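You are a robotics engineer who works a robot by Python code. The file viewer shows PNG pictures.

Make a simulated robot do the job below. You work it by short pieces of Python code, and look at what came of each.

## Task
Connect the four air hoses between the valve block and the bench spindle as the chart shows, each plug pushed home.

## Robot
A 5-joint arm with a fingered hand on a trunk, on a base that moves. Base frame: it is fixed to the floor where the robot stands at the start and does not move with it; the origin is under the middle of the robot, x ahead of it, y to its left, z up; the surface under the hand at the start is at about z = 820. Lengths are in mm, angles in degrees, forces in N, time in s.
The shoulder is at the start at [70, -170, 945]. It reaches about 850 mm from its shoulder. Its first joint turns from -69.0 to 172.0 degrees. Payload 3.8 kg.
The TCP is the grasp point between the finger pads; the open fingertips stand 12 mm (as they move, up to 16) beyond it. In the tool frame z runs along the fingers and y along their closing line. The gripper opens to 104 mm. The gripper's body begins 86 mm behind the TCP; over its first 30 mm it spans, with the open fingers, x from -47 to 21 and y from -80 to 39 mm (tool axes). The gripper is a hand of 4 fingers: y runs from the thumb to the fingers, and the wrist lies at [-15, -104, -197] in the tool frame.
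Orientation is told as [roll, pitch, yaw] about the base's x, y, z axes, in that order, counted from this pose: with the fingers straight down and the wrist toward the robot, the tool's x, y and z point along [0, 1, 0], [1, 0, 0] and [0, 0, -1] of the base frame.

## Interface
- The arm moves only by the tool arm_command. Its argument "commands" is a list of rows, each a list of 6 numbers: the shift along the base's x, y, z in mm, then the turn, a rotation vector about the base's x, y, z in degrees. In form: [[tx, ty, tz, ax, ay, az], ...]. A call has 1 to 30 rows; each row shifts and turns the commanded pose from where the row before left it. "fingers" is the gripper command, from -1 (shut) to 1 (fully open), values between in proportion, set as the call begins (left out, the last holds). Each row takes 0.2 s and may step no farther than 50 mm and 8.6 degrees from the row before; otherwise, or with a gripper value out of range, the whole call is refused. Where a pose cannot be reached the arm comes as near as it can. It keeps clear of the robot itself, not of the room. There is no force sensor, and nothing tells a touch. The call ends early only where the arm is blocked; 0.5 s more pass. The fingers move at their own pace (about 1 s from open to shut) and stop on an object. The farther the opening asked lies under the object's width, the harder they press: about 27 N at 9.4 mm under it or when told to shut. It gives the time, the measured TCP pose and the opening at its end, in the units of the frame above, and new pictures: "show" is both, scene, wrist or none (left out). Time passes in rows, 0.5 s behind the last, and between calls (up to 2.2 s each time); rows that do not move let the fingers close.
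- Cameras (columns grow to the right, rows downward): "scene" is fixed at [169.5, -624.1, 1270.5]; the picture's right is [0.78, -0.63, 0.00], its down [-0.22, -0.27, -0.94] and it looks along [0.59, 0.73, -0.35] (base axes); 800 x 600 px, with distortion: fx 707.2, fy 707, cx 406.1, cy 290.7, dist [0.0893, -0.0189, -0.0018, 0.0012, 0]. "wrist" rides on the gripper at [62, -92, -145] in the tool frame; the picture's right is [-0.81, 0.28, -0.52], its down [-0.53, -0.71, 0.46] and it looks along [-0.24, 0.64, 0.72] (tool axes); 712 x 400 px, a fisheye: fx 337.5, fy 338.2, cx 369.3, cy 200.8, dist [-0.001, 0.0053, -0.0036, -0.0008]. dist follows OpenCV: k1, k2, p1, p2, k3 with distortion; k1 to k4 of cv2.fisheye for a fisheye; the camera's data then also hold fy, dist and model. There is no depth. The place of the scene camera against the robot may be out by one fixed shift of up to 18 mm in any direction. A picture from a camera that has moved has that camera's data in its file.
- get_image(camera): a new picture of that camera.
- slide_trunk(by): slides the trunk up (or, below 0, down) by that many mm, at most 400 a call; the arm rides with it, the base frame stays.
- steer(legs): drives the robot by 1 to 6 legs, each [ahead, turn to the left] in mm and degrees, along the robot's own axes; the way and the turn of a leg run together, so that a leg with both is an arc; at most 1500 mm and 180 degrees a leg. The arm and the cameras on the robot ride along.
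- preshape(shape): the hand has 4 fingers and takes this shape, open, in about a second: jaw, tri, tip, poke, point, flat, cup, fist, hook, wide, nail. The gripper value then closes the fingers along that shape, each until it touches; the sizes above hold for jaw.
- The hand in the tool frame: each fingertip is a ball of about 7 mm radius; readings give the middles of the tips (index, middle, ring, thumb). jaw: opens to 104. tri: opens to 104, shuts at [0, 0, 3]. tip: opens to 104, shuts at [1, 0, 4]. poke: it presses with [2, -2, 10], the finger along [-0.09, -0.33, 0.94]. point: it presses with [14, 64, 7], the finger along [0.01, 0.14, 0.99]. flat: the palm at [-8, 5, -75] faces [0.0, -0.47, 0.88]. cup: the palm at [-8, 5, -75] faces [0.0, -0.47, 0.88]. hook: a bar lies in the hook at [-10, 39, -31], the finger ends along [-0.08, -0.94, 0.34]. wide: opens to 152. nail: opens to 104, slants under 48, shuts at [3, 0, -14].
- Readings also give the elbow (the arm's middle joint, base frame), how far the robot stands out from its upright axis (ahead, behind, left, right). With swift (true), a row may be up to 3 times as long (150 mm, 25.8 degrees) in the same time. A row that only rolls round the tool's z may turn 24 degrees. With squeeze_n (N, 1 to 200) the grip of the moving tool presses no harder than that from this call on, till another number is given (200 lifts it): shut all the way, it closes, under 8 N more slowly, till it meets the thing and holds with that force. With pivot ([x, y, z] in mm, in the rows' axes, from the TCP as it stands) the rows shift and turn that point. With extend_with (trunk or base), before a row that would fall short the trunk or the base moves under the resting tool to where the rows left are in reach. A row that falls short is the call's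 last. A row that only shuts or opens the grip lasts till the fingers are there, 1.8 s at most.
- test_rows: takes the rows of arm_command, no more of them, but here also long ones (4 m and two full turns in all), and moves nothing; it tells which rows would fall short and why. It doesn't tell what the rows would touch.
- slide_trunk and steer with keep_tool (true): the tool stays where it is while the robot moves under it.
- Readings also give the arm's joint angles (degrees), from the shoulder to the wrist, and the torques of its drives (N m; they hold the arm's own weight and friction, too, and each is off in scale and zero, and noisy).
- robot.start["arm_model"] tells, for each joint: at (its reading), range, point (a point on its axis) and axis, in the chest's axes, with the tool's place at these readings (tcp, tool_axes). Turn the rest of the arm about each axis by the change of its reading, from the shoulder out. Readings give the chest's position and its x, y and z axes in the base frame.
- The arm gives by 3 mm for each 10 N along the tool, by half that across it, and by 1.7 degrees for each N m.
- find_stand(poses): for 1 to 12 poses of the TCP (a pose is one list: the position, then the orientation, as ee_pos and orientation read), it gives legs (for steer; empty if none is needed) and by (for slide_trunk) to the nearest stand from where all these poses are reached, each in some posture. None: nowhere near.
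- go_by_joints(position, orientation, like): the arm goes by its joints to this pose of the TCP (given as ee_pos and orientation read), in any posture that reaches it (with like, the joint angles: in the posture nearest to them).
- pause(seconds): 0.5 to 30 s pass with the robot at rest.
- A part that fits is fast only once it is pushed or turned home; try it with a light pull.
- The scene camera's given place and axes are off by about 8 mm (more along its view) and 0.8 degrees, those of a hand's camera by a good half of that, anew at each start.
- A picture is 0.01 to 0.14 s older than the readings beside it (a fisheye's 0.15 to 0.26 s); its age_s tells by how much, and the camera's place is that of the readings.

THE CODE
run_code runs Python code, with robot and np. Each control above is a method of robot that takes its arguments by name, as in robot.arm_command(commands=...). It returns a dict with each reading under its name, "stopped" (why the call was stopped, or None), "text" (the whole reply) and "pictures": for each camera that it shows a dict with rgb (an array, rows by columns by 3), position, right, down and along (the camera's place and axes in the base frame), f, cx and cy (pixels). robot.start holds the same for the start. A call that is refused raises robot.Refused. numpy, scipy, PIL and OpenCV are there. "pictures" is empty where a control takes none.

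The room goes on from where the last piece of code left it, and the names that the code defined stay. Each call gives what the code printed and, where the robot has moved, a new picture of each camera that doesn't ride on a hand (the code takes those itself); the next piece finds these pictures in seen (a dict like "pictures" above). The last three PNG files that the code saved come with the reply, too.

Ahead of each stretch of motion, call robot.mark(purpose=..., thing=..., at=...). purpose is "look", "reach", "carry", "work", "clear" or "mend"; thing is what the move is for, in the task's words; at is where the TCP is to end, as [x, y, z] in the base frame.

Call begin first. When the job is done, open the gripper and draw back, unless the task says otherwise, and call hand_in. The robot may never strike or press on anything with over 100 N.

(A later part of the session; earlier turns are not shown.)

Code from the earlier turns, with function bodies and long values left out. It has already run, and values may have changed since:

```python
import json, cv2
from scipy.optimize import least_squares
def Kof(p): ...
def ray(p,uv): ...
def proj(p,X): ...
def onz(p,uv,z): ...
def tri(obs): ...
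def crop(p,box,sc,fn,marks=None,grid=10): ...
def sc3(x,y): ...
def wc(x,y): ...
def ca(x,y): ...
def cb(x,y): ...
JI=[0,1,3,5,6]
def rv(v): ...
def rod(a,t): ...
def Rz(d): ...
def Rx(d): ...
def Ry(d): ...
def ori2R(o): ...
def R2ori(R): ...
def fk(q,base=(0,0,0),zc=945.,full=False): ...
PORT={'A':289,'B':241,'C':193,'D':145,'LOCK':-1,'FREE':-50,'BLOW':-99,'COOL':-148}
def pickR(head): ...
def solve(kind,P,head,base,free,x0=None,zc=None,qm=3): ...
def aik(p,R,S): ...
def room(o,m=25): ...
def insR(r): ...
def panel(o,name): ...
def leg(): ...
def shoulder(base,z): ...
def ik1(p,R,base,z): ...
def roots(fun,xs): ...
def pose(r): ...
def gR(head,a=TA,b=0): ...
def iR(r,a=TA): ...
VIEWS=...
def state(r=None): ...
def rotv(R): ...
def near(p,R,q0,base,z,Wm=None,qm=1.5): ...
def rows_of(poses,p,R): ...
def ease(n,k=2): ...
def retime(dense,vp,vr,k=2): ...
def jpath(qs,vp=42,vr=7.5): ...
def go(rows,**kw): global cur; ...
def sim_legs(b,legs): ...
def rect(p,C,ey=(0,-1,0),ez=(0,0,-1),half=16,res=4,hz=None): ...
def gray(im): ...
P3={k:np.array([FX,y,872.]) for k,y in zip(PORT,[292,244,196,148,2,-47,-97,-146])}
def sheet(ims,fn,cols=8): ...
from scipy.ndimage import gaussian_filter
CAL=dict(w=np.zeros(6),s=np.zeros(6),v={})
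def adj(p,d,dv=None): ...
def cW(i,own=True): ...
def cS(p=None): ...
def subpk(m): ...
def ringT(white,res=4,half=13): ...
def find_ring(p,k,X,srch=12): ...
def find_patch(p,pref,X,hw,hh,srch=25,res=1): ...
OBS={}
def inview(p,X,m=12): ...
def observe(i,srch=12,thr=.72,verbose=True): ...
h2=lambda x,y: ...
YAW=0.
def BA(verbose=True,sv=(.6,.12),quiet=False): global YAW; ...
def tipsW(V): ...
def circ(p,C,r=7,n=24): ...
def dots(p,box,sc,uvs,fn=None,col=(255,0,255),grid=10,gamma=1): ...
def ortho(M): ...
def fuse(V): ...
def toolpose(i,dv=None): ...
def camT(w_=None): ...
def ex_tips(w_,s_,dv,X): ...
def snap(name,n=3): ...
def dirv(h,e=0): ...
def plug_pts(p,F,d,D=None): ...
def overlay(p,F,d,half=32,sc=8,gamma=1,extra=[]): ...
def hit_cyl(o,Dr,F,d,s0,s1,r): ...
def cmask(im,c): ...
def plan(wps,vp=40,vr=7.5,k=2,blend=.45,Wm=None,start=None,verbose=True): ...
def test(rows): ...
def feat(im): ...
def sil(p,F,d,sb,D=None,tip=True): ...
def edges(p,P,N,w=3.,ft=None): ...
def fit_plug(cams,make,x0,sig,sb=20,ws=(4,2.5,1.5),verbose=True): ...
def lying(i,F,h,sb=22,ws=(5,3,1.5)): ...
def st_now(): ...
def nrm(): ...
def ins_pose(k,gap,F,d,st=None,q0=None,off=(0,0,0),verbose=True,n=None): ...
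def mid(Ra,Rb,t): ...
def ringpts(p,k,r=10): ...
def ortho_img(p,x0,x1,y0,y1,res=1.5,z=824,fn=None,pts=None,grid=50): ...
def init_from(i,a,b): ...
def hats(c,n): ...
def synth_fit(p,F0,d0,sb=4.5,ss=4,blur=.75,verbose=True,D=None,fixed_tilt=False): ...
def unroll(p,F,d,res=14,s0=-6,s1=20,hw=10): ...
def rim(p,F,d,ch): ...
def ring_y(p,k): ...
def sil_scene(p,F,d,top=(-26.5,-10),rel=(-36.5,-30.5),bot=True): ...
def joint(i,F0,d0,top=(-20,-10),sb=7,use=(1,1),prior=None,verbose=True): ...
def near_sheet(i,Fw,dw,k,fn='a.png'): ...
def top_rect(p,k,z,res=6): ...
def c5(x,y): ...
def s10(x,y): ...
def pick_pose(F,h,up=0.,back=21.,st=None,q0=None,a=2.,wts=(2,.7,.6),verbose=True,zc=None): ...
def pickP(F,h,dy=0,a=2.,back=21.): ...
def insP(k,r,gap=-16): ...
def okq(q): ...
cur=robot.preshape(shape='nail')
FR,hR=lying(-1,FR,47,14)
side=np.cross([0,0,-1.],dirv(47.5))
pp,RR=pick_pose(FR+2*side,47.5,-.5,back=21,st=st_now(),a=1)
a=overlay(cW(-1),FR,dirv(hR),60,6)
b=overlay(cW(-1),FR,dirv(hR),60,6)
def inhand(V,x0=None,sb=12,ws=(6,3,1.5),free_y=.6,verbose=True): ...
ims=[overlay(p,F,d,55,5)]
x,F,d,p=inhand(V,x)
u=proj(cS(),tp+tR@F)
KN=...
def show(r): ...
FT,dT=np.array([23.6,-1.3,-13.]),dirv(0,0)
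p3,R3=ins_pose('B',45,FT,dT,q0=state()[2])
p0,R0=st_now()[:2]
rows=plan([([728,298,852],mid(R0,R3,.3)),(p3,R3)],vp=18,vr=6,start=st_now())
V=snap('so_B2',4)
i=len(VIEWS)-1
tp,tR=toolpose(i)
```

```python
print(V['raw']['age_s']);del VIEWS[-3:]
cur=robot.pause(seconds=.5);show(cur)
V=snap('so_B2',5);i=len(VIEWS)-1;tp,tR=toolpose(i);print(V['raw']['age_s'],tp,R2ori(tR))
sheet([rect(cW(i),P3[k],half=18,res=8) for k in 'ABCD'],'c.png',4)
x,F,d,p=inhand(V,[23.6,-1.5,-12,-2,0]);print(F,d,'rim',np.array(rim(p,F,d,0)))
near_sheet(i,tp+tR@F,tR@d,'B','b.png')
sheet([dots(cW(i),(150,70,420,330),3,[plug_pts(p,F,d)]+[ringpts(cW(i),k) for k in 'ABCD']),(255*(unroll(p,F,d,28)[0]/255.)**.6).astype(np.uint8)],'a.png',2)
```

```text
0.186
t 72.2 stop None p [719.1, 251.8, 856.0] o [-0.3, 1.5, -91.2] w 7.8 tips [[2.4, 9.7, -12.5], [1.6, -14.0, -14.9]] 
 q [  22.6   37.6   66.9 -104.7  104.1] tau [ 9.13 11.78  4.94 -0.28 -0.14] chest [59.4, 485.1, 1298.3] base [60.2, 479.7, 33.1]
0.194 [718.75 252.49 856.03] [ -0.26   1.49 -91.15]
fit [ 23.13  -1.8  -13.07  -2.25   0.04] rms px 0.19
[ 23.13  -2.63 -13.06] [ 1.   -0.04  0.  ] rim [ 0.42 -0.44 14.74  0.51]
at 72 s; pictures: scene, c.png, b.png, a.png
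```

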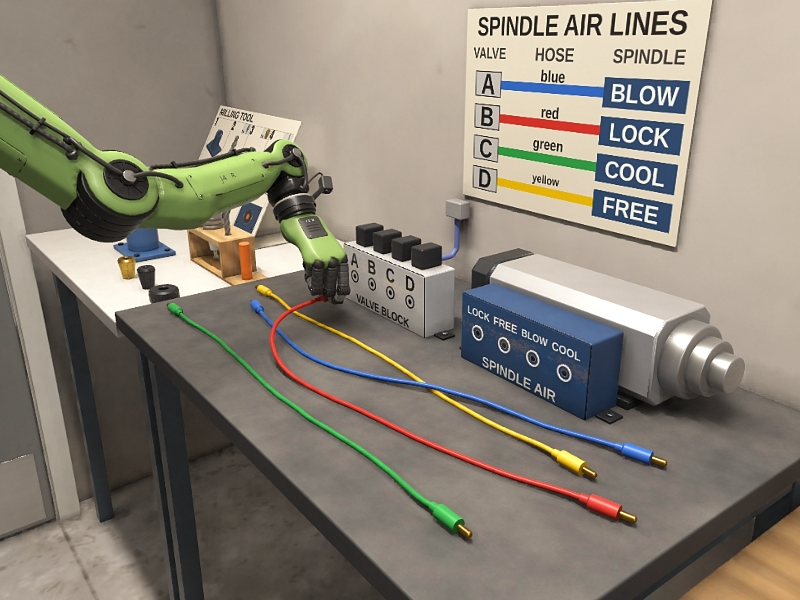

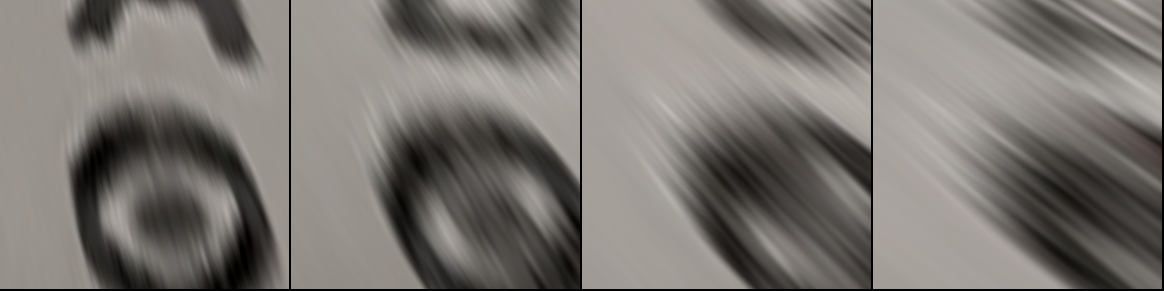

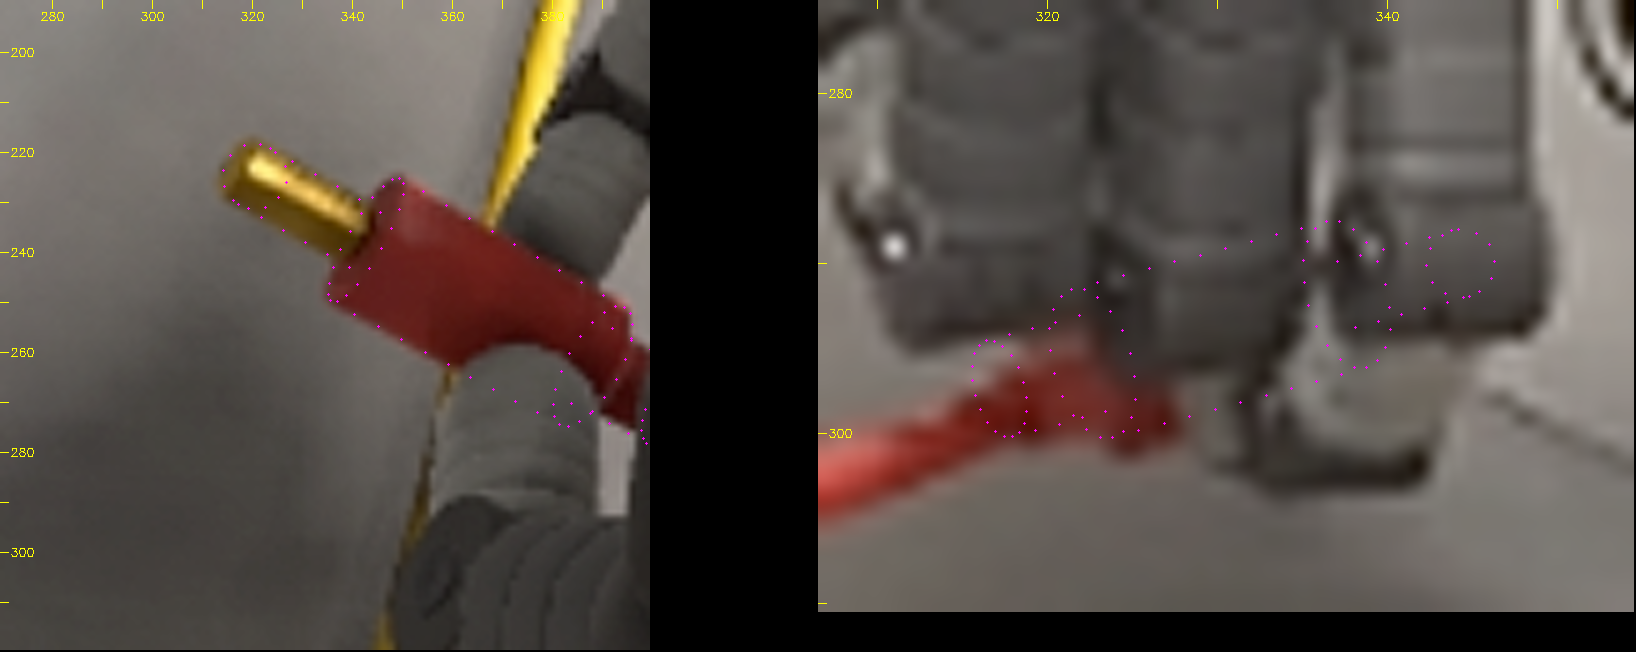

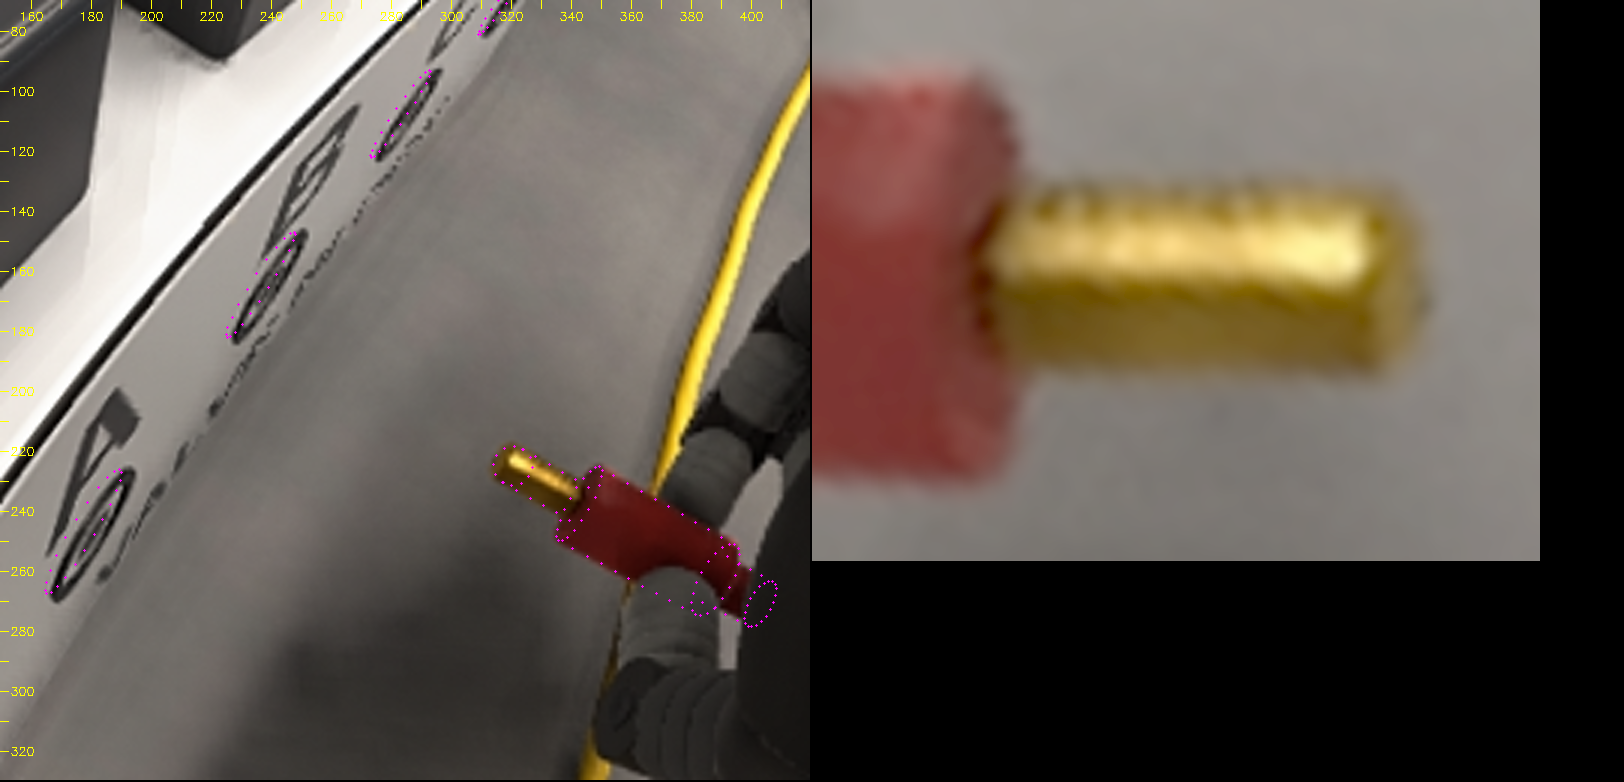

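```python
def ring_img(p,k,srch=6,ss=4):
    """ring centre by matching its projected drawing in the picture"""
    u0=proj(p,P3[k]);ey=Rz(YAW)[:,1];t=np.linspace(0,2*np.pi,72,endpoint=False);cir=lambda r:proj(p,P3[k]+r*(np.cos(t)[:,None]*ey+np.sin(t)[:,None]*np.array([0,0,1.])))
    big=cir(13.2);x0,y0=np.floor(big.min(0)-3).astype(int);x1,y1=np.ceil(big.max(0)+3).astype(int);H,W_=p['rgb'].shape[:2]
    if x0-srch<0 or y0-srch<0 or x1+srch>=W_ or y1+srch>=H: return None
    def fill(r):
        m=np.zeros(((y1-y0)*ss*2,(x1-x0)*ss*2),np.uint8);cv2.fillPoly(m,[np.round(((cir(r)-[x0,y0]+.5)*ss*2-.5)*16).astype(np.int32)],255,cv2.LINE_8,4);return cv2.resize(m,None,fx=.5,fy=.5,interpolation=cv2.INTER_AREA)/255.
    white=k not in 'ABCD';T=(fill(11.1)-fill(8.8))*(1 if white else -1)-fill(3.9)*(.2 if white else 1);T=gaussian_filter(T,ss*.6).astype(np.float32)
    M=cv2.dilate((fill(12.)>.5).astype(np.uint8),np.ones((ss*2+1,)*2,np.uint8)).astype(np.float32)
    g=cv2.resize(gray(p['rgb'][y0-srch:y1+srch,x0-srch:x1+srch]),None,fx=ss,fy=ss,interpolation=cv2.INTER_CUBIC)
    o=subpk(np.nan_to_num(cv2.matchTemplate(g,T,cv2.TM_CCOEFF_NORMED,mask=M)))
    return None if o is None else (u0+np.array(o[:2])/ss-srch,o[2],np.array(o[:2])/ss-srch)
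def observe2(i,keys=PORT,thr=.75,sig=.3):
    p=cW(i);out=[]
    for k in keys:
        if not inview(p,P3[k]) or p['position'][0]>P3[k][0]-12: continue
        o=ring_img(p,k)
        if o: out.append(f'{k}:{o[1]:.2f}{o[2]}')
        if o and o[1]>thr: OBS[i,k]=(o[0],sig)
    print(i,VIEWS[i]['name'],*out)
byname={V_['name']:j for j,V_ in enumerate(VIEWS)}
for nm in ('so_B','pre_rL2','so_B2'): observe2(byname[nm],'ABCD')
BA(sv=(.5,.1),quiet=True)
tp,tR=toolpose(i);print(tp,R2ori(tR))
x,F,d,p=inhand(V,[23.2,-1.5,-12.5,-2,0]);near_sheet(i,tp+tR@F,tR@d,'B','b.png')
```

```text
17 so_B A:0.69[-0.46 -0.02] B:0.75[-0.2 -0.2] C:0.71[ 0.06 -0.38] D:0.75[ 0.22 -0.56]
21 pre_rL2 A:0.91[ 0.66 -0.29] B:0.57[ 0.6  -0.23] C:0.06[3.57 4.03]
25 so_B2 A:0.73[3.31 1.11] B:0.73[3.04 0.78] C:0.75[2.71 0.26] D:0.79[2.49 0.04]
0 24 rms 0.21 worst sBL [-0.27  0.48] [-0.41 -0.    0.26 -0.09 -0.   -0.03]
1 14 rms 0.27 worst vTR [ 0.68 -0.78] [-0.29 -0.14  0.37  0.07 -0.03 -0.01]
2 28 rms 0.45 worst vTR [-0.75  2.32] [ 0.37 -0.04 -0.52 -0.02 -0.03 -0.04]
3 2 rms 0.05 worst cb [-0.08 -0.05] [ 0.11  0.13 -0.04  0.04 -0.01  0.06]
4 4 rms 0.08 worst A [-0.18 -0.05] [-0.17  0.18  0.31 -0.08 -0.01  0.04]
10 3 rms 0.02 worst cD [-0.04  0.  ] [ 0.05  0.09 -0.03 -0.    0.01  0.04]
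11 2 rms 0.03 worst cD [0.   0.05] [-0.01 -0.05 -0.05  0.01  0.02 -0.02]
14 2 rms 0.04 worst cy [-0.06  0.  ] [-0.02 -0.09 -0.14  0.03  0.05 -0.03]
16 8 rms 0.03 worst C [ 0.03 -0.04] [ 0.06 -0.25  0.14  0.   -0.03 -0.06]
21 1 rms 0.02 worst A [0.01 0.03] [-0.15 -0.02 -0.08  0.    0.02 -0.01]
25 1 rms 0.09 worst D [-0.13 -0.  ] [ 0.47  0.2  -0.22  0.05 -0.04  0.06]
s 34 rms 0.16 worst sTL [-0.62 -0.08] 
w [ 0.5   1.01 -4.5   0.36  0.2   0.19] [0.42 0.52 0.6  0.11 0.06 0.06]
s [ 5.32 10.96  7.47  0.22 -0.49  0.17] [1.34 1.14 1.08 0.08 0.08 0.09] yaw -1.256332663408154 0.10416346323676763
A [805.72 300.53 869.43] [0.46 0.49 0.58]
B [804.61 250.56 869.43] [0.44 0.49 0.58]
C [803.51 200.59 869.43] [0.44 0.5  0.58]
D [802.4  150.62 869.43] [0.45 0.52 0.58]
LOCK [798.87   0.72 870.11] [0.54 0.52 0.57]
FREE [797.77 -49.21 870.11] [0.57 0.52 0.57]
BLOW [796.68 -99.13 870.11] [0.61 0.54 0.58]
COOL [ 795.59 -149.06  870.11] [0.67 0.56 0.58]
[719.41 252.74 855.7 ] [ -0.22   1.54 -91.08]
fit [ 23.11  -2.   -13.05  -2.38  -0.03] rms px 0.19
at 72 s; pictures: b.png
```

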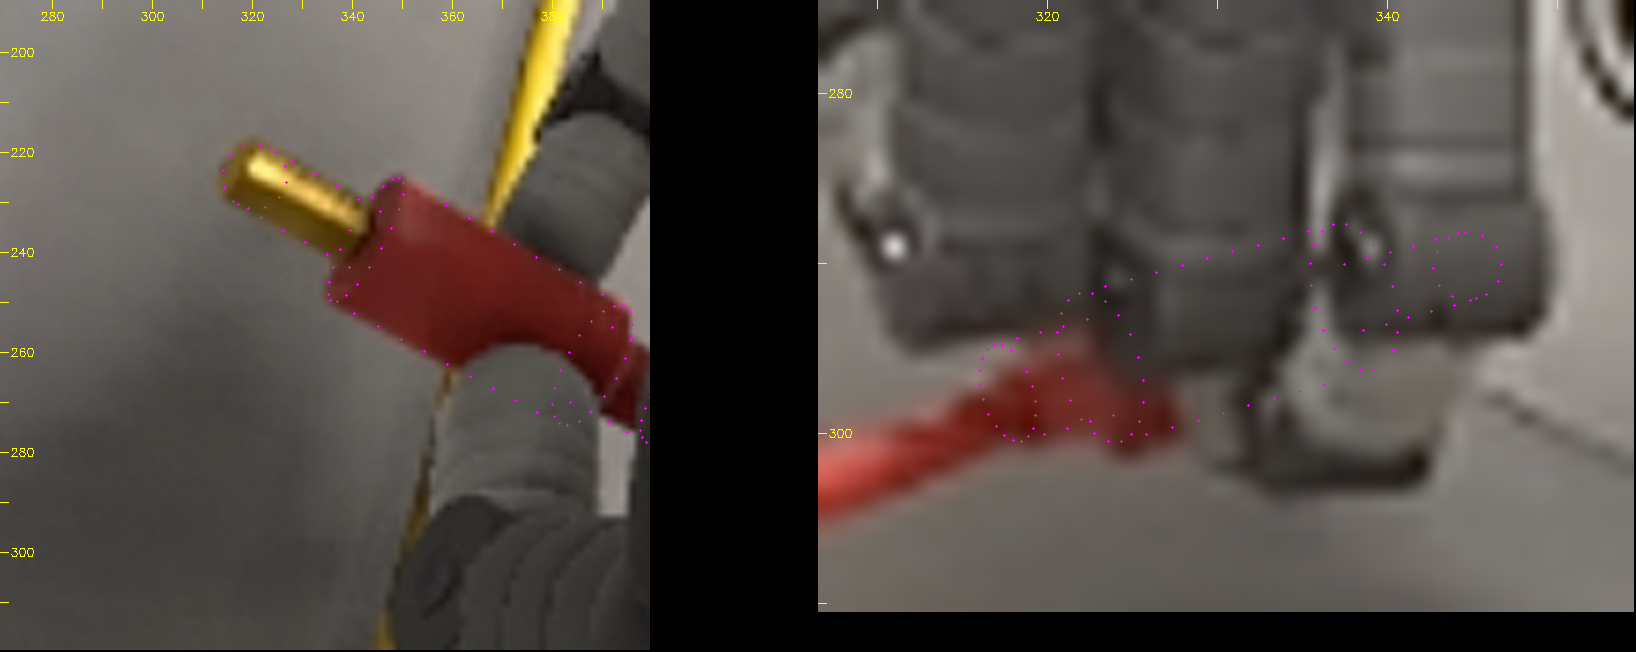

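```python
for nm in ('so_B','so_B2'): observe2(byname[nm],'ABCD',.66)
BA(sv=(.5,.1),verbose=False);tp,tR=toolpose(i);print(tp,R2ori(tR),P3['B'],CAL['w'],CAL['v'][i])
x,F,d,p=inhand(V,[23.2,-1.5,-12.5,-2,0])
def along_ray(F,dz):
    v=F-camT()['position'];return F+v/v[2]*dz
FT,dT=along_ray(F,1.0),d;print(FT,dT)
# solenoid reference in this picture
def sol_y(p,k,z=948.5,verbose=False):
    "sideways place of a solenoid's top against its port (mm, + = left)"
    im=rect(p,np.r_[(P3[k]+28*nrm())[:2],z],ey=-Rz(YAW)[:,1],ez=-nrm(),half=24,hz=10,res=8);return im
Z=np.zeros((1,6))
p3,R3=ins_pose('B',5,FT,dT,q0=state()[2])
rows=plan([(p3,R3)],vp=13,vr=4,k=1,start=st_now());go(np.vstack([rows,Z]))
V=snap('near_B2',3);i=len(VIEWS)-1;tp,tR=toolpose(i)
print('pred tip',tp+tR@(FT+16*dT),'port',P3['B'])
near_sheet(i,tp+tR@FT,tR@dT,'B');dots(cW(i),(0,0,712,400),2,[proj(cW(i),[P3['vTL'],P3['vTR']])],'b.png',grid=20)
```

```text
17 so_B A:0.69[-1.48 -0.2 ] B:0.74[-1.25 -0.47] C:0.71[-1.27 -0.33] D:0.75[-0.78 -0.78]
25 so_B2 A:0.74[0.03 1.51] B:0.74[0.01 0.98] C:0.75[-0.09  0.38] D:0.80[-0.04  0.15]
[719.82 252.62 855.63] [ -0.2    1.54 -91.14] [804.83 250.63 869.35] [ 0.38  0.79 -4.21  0.34  0.22  0.19] [ 0.9  -0.   -0.25  0.05 -0.06  0.  ]
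fit [ 23.23  -1.88 -13.07  -2.26   0.09] rms px 0.195
[ 22.94  -2.04 -12.04] [ 1.   -0.04  0.  ]
ins B 5 [760.86 251.78 857.23] err 0.0 q [ 34.03  37.23  49.64 -96.79 101.3 ] roll 6.2
rows 5 max err [0.   0.24] end err [0. 0.] q end [ 34.03  37.23  49.64 -96.79 101.3 ] qmin [  22.6    37.23   49.64 -104.7   101.3 ] qmax [ 34.03  37.6   66.9  -96.79 104.1 ]
t 73.6 stop None p [760.8, 251.2, 858.3] o [0.1, 6.2, -93.6] w 7.8 tips [[2.4, 9.7, -12.5], [1.0, -13.9, -14.6]] 
 q [ 34.1  37.3  49.5 -96.7 101.4] tau [11.35 10.85  4.94 -0.13 -0.09] chest [59.5, 485.2, 1298.3] base [60.2, 479.7, 33.1]
 NOTE ["joints allow a turn about the tool's z of: [0.0, 0.0]"]
pred tip [800.16 249.91 870.34] port [804.83 250.63 869.35]
at 74 s; pictures: scene, a.png, b.png
```

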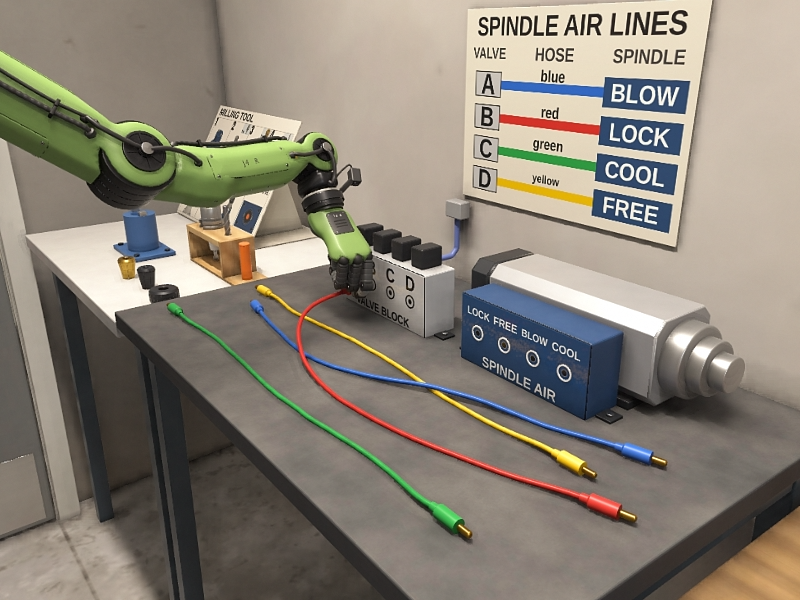

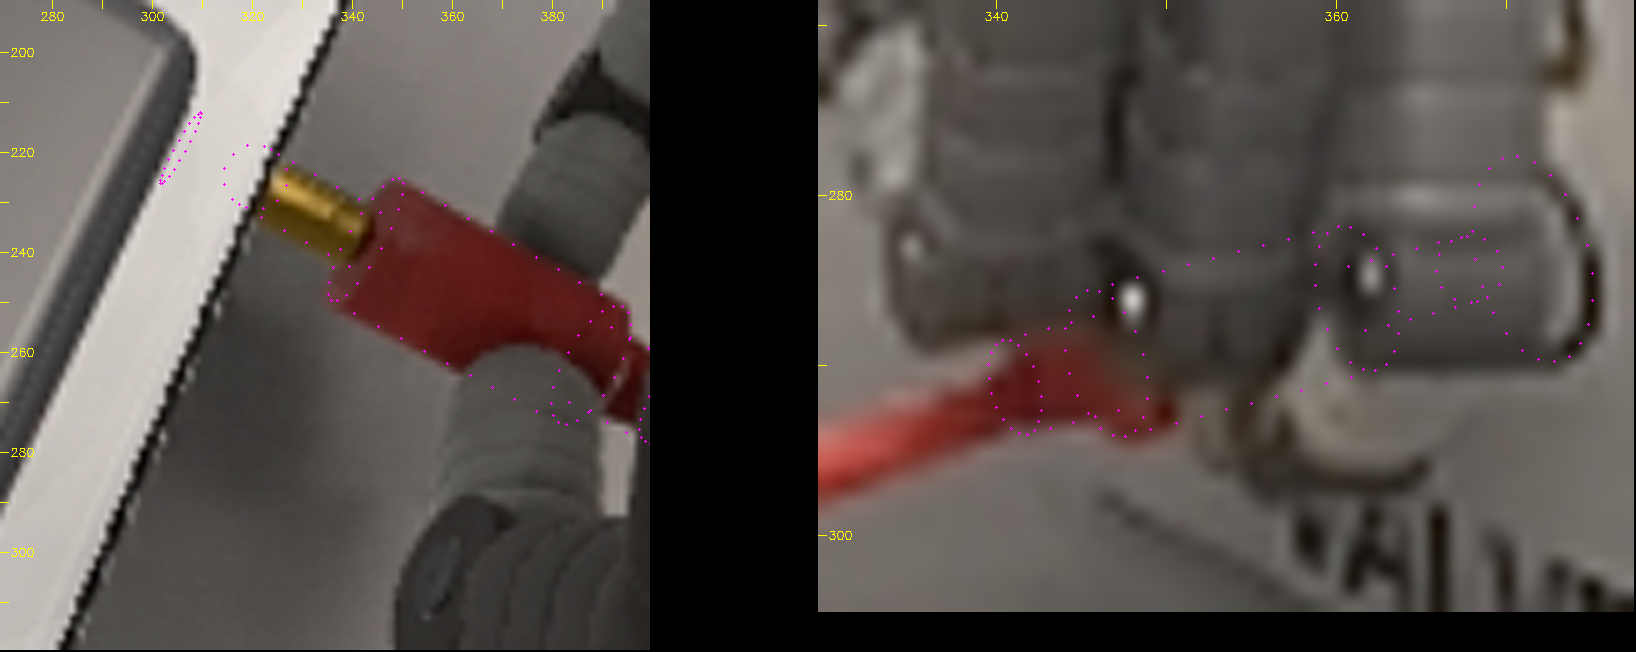

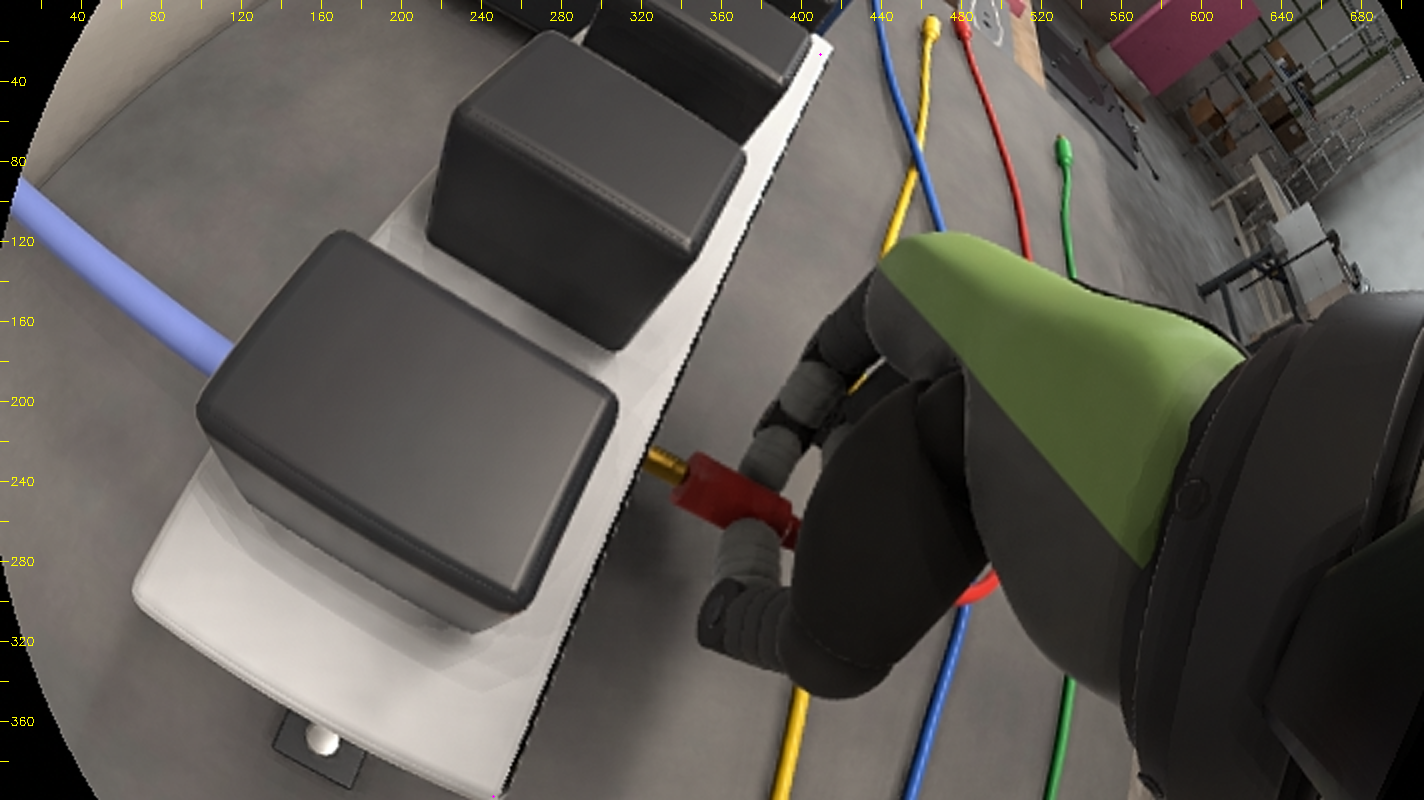

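```python
def top_strip(p,z,res=4): return rect(p,np.r_[((P3['A']+P3['C'])/2+28*nrm())[:2],z],ey=-Rz(YAW)[:,1],ez=-nrm(),half=95,hz=32,res=res)
ims=[]
for nm in ('so_B','near_B','so_B2','near_B2'):
    j=[k for k,V_ in enumerate(VIEWS) if V_['name']==nm][-1];im=top_strip(cW(j),948.5).copy()
    for c in (-50,0,50):
        for e in (-14,14): cv2.line(im,(int((95+c+e)*4),0),(int((95+c+e)*4),im.shape[0]),(255,0,255),1)
    for e in (-20,20): cv2.line(im,(0,int((32+e)*4)),(im.shape[1],int((32+e)*4)),(255,0,255),1)
    ims.append(im);print(nm,cW(j)['position'])
sheet(ims,'a.png',2)
x,F,d,p=inhand(V,x);print(along_ray(F,1.)+16*d,FT+16*dT)
```

```text
so_B [ 786.69  265.31 1046.94]
near_B [ 840.95  255.06 1044.32]
so_B2 [ 784.72  342.   1006.18]
near_B2 [ 828.53  324.89 1015.83]
fit [ 23.12  -1.79 -12.93  -1.96   2.  ] rms px 0.215
[ 38.81  -2.39 -10.62] [ 38.93  -2.67 -12.01]
at 74 s; pictures: a.png
```

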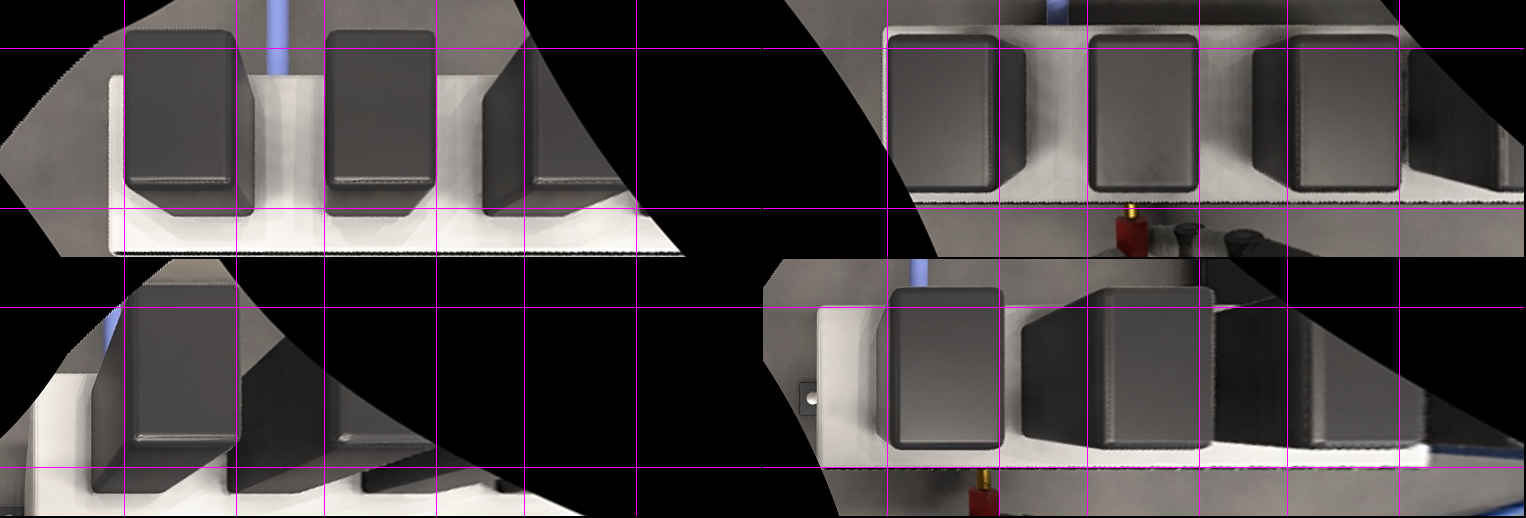

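```python
robot.mark(purpose='work',thing='red hose plug into valve port B',at=[782,252,857])
FT,dT=np.array([22.9,-2.2,-11.9]),dirv(-2.6,.7)
def feed(k,gaps,off=(0,0,0),n=None,st=None,**kw):
    st=st or st_now();P=[ins_pose(k,g,FT,dT,st=st,q0=st[2],off=off,verbose=False,n=n) for g in gaps]
    rows=rows_of(P,st[0],st[1]);print('first row',rows[0]);return go(np.vstack([rows,Z]),**kw)
feed('B',[3,0,-3,-6,-9])
V=snap('in_B2',3);i=len(VIEWS)-1;tp,tR=toolpose(i)
print('pred tip',tp+tR@(FT+16*dT),'port',P3['B'])
near_sheet(i,tp+tR@FT,tR@dT,'B')
```

```text
first row [ 1.77  0.72 -0.96  0.11 -0.38 -0.3 ]
t 75.2 stop None p [772.8, 249.4, 856.9] o [0.3, 8.2, -94.0] w 7.5 tips [[2.4, 9.7, -12.5], [1.0, -13.9, -14.6]] 
 q [ 38.2  37.2  42.7 -92.6 100.4] tau [12.69 10.95  6.16  0.5  -0.02] chest [59.0, 485.2, 1298.3] base [60.2, 479.7, 33.1]
 NOTE ["joints allow a turn about the tool's z of: [0.0, 0.0]"]
pred tip [812.3  248.14 868.73] port [804.83 250.63 869.35]
at 75 s; pictures: scene, a.png
```

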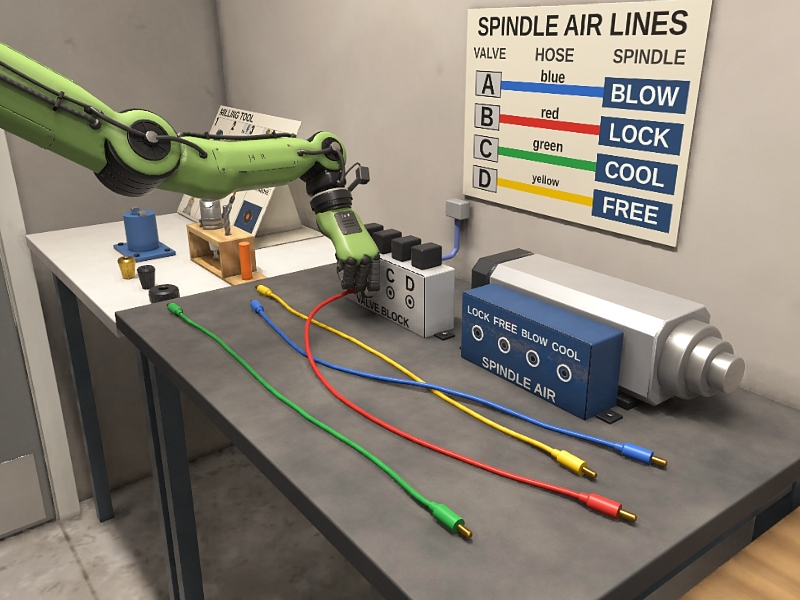

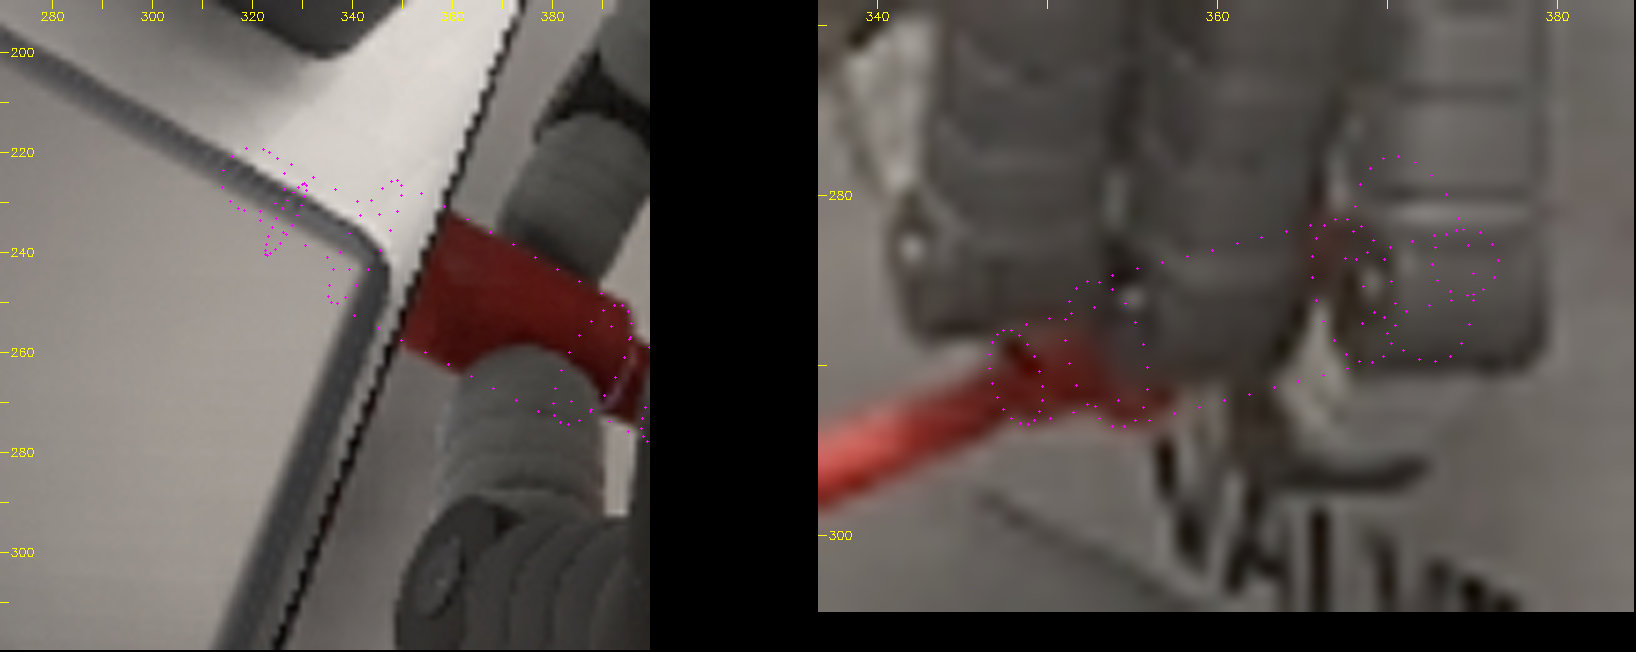

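```python
feed('B',[-10,-13,-16,-18,-19],off=(0,-.5,0),squeeze_n=18)
V=snap('home_B',3);i=len(VIEWS)-1;tp,tR=toolpose(i)
print('pred tip',tp+tR@(FT+16*dT),'port',P3['B'],'face gap',(P3['B']-tp-tR@FT)@nrm())
near_sheet(i,P3['B'],nrm(),'B');dots(cW(i),(0,0,712,400),2,[plug_pts(cW(i),P3['B'],nrm())],'b.png',grid=20)
```

```text
first row [ 2.53  1.76  0.61  0.44 -0.04  0.16]
t 76.4 stop None p [781.3, 251.0, 855.9] o [0.0, 10.3, -94.2] w 7.5 tips [[4.1, 9.8, -13.2], [0.5, -12.6, -15.5]] 
 q [ 42.5  37.   35.5 -89.   98.8] tau [17.44 10.5   8.8   3.38  0.21] chest [57.1, 483.6, 1298.6] base [60.1, 479.7, 33.1]
 NOTE ["joints allow a turn about the tool's z of: [0.0, 0.0]"]
pred tip [819.91 249.17 868.43] port [804.83 250.63 869.35] face gap 0.8902863375874602
at 76 s; pictures: scene, a.png, b.png
```

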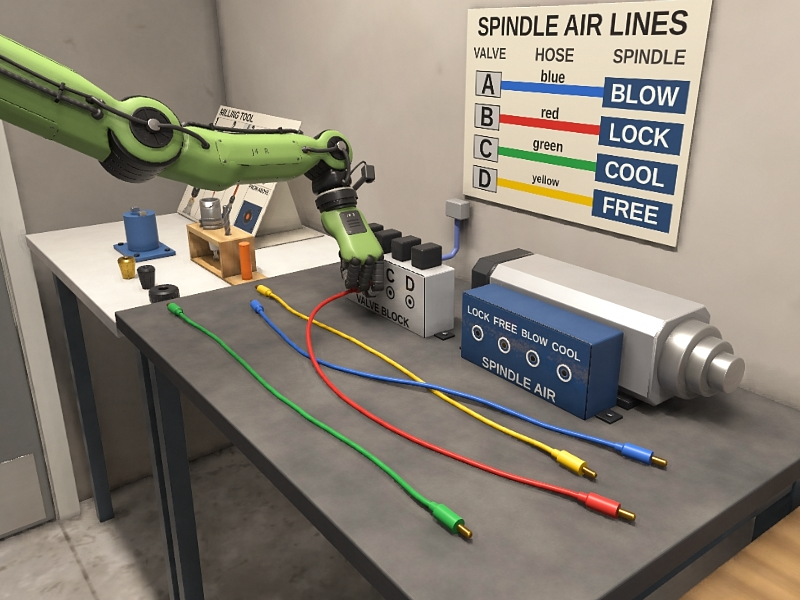

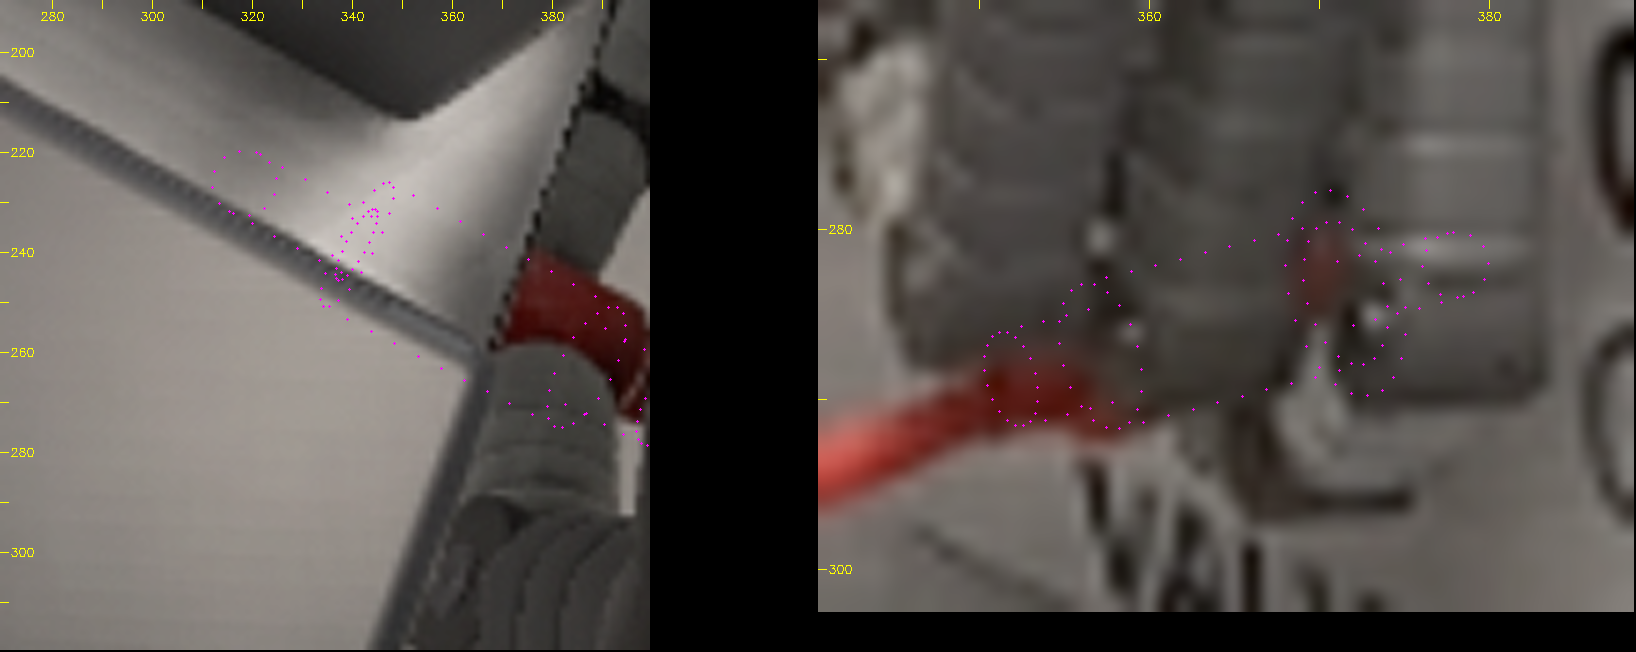

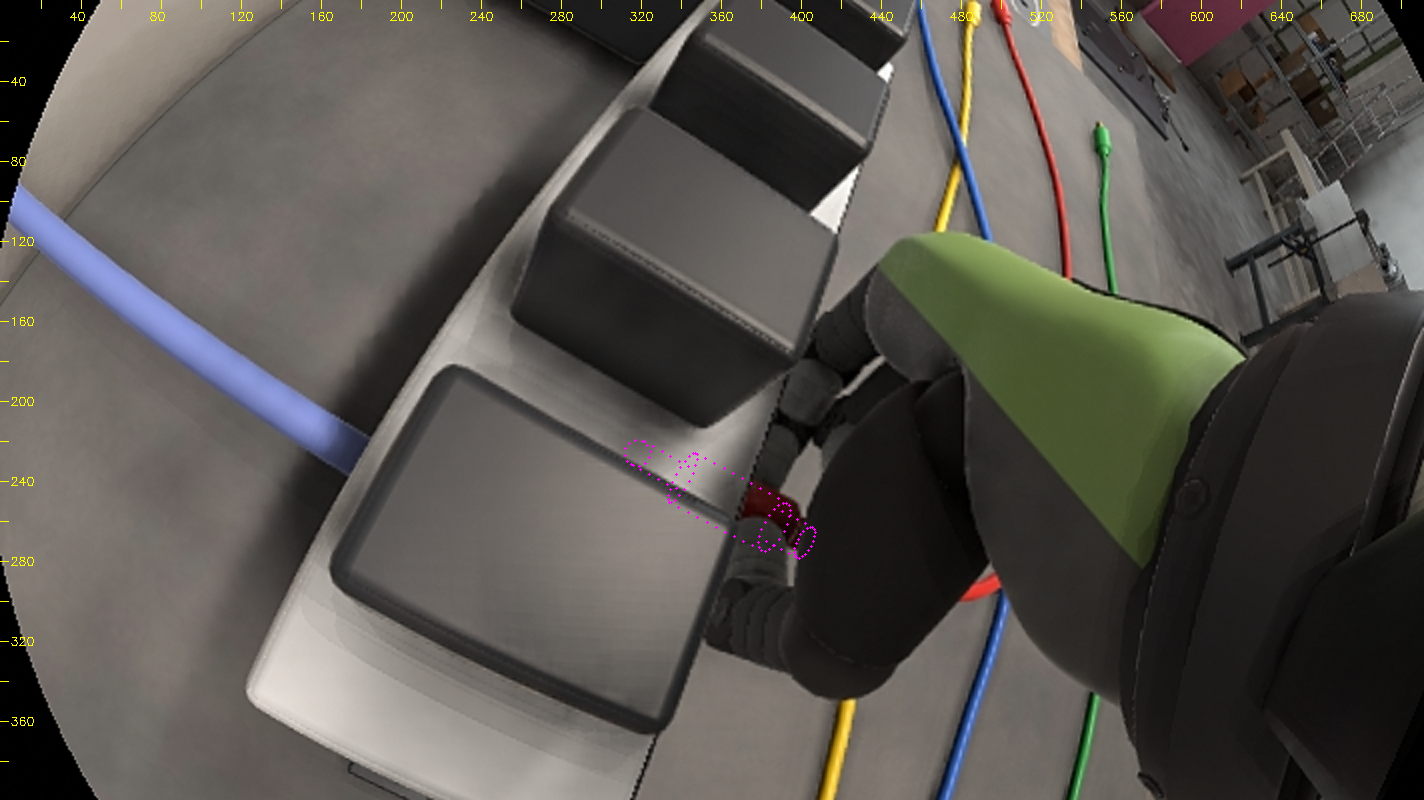

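```python
def push(dist,steps=2,lat=(0,0),**kw):
    "shift along the port's axis from the commanded pose; the roll follows the joints"
    p,R,q,b,z=state();n=nrm();pf,Rf=fk(q,b,z);d=Rf.T@n;P=[]
    for t in np.linspace(0,1,steps+1)[1:]:
        tgt=pf+Rf@FT+t*(dist*n+np.array([0,lat[0],lat[1]]))
        o=least_squares(lambda qq:(lambda pp,RR:np.r_[pp+RR@FT-tgt,np.degrees(RR@d-n)])(*fk(qq,b,z)),q);P.append(fk(o.x,b,z))
    return go(np.vstack([rows_of(P,pf,Rf),Z]),**kw)
def seat_sheet(js,k,fn='a.png'):
    ims=[]
    for j in js:
        ims.append((255*(rect(cW(j),P3[k]-22*nrm(),ey=nrm(),ez=-Rz(YAW)[:,1],half=24,hz=14,res=10)/255.)**.55).astype(np.uint8).copy())
    for j in js:
        ims.append((255*(rect(cS(VIEWS[j]['s']),P3[k]-22*nrm(),ey=nrm(),ez=(0,0,-1),half=24,hz=14,res=10)/255.)**.6).astype(np.uint8).copy())
    for im in ims:
        for s_ in (0,-28,-38): X=int((24+22+s_)*10);cv2.line(im,(X,0),(X,25),(255,0,255),1);cv2.line(im,(X,255),(X,280),(255,0,255),1)
        for s_ in (-7,7): cv2.line(im,(165,140+s_*10),(195,140+s_*10),(0,255,255),1)
    sheet(ims,fn,len(js))
push(3,squeeze_n=24)
V=snap('home2_B',3);i=len(VIEWS)-1;tp,tR=toolpose(i);print('nominal face gap',(P3['B']-tp-tR@FT)@nrm())
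seat_sheet([i-2,i-1,i],'B')
```

```text
t 77.1 stop None p [785.5, 252.0, 857.2] o [0.2, 10.9, -94.2] w 6.5 tips [[2.6, 10.2, -13.4], [0.5, -12.6, -15.5]] 
 q [ 43.7  37.1  33.5 -87.7  98.5] tau [17.63  9.45  8.56  3.09  0.2 ] chest [57.1, 483.6, 1298.6] base [60.2, 479.7, 33.1]
 NOTE ["joints allow a turn about the tool's z of: [0.0, 0.0]"]
nominal face gap -3.1320194768206293
at 77 s; pictures: scene, a.png
```

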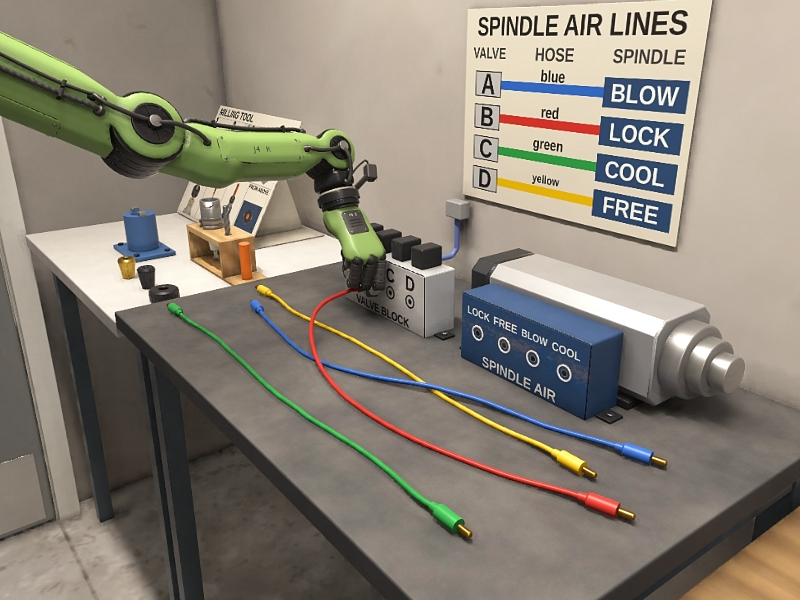

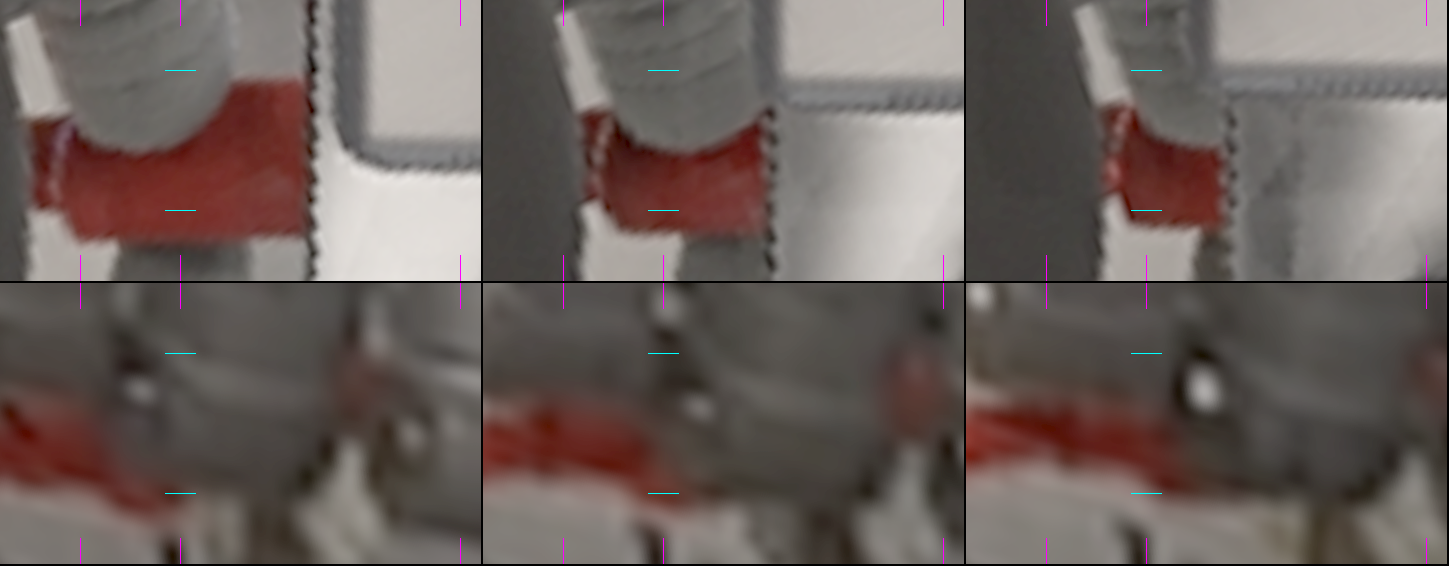

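```python
push(2,1)
V=snap('home3_B',3);i=len(VIEWS)-1;tp,tR=toolpose(i);print('nominal face gap',(P3['B']-tp-tR@FT)@nrm())
seat_sheet([i-2,i-1,i],'B');dots(cW(i),(280,80,560,360),4,[plug_pts(cW(i),P3['B'],nrm())],'b.png',grid=20,gamma=.6)
```

```text
t 77.8 stop None p [785.4, 252.1, 857.7] o [-0.1, 11.4, -94.2] w 6.4 tips [[2.6, 10.2, -13.4], [0.5, -12.6, -15.5]] 
 q [ 44.9  37.1  31.5 -86.8  97.8] tau [17.66 10.16  8.71  3.82  0.26] chest [56.6, 483.8, 1298.6] base [60.2, 479.7, 33.1]
 NOTE ["joints allow a turn about the tool's z of: [0.0, 0.0]"]
nominal face gap -3.336651357530045
at 78 s; pictures: scene, a.png, b.png
```

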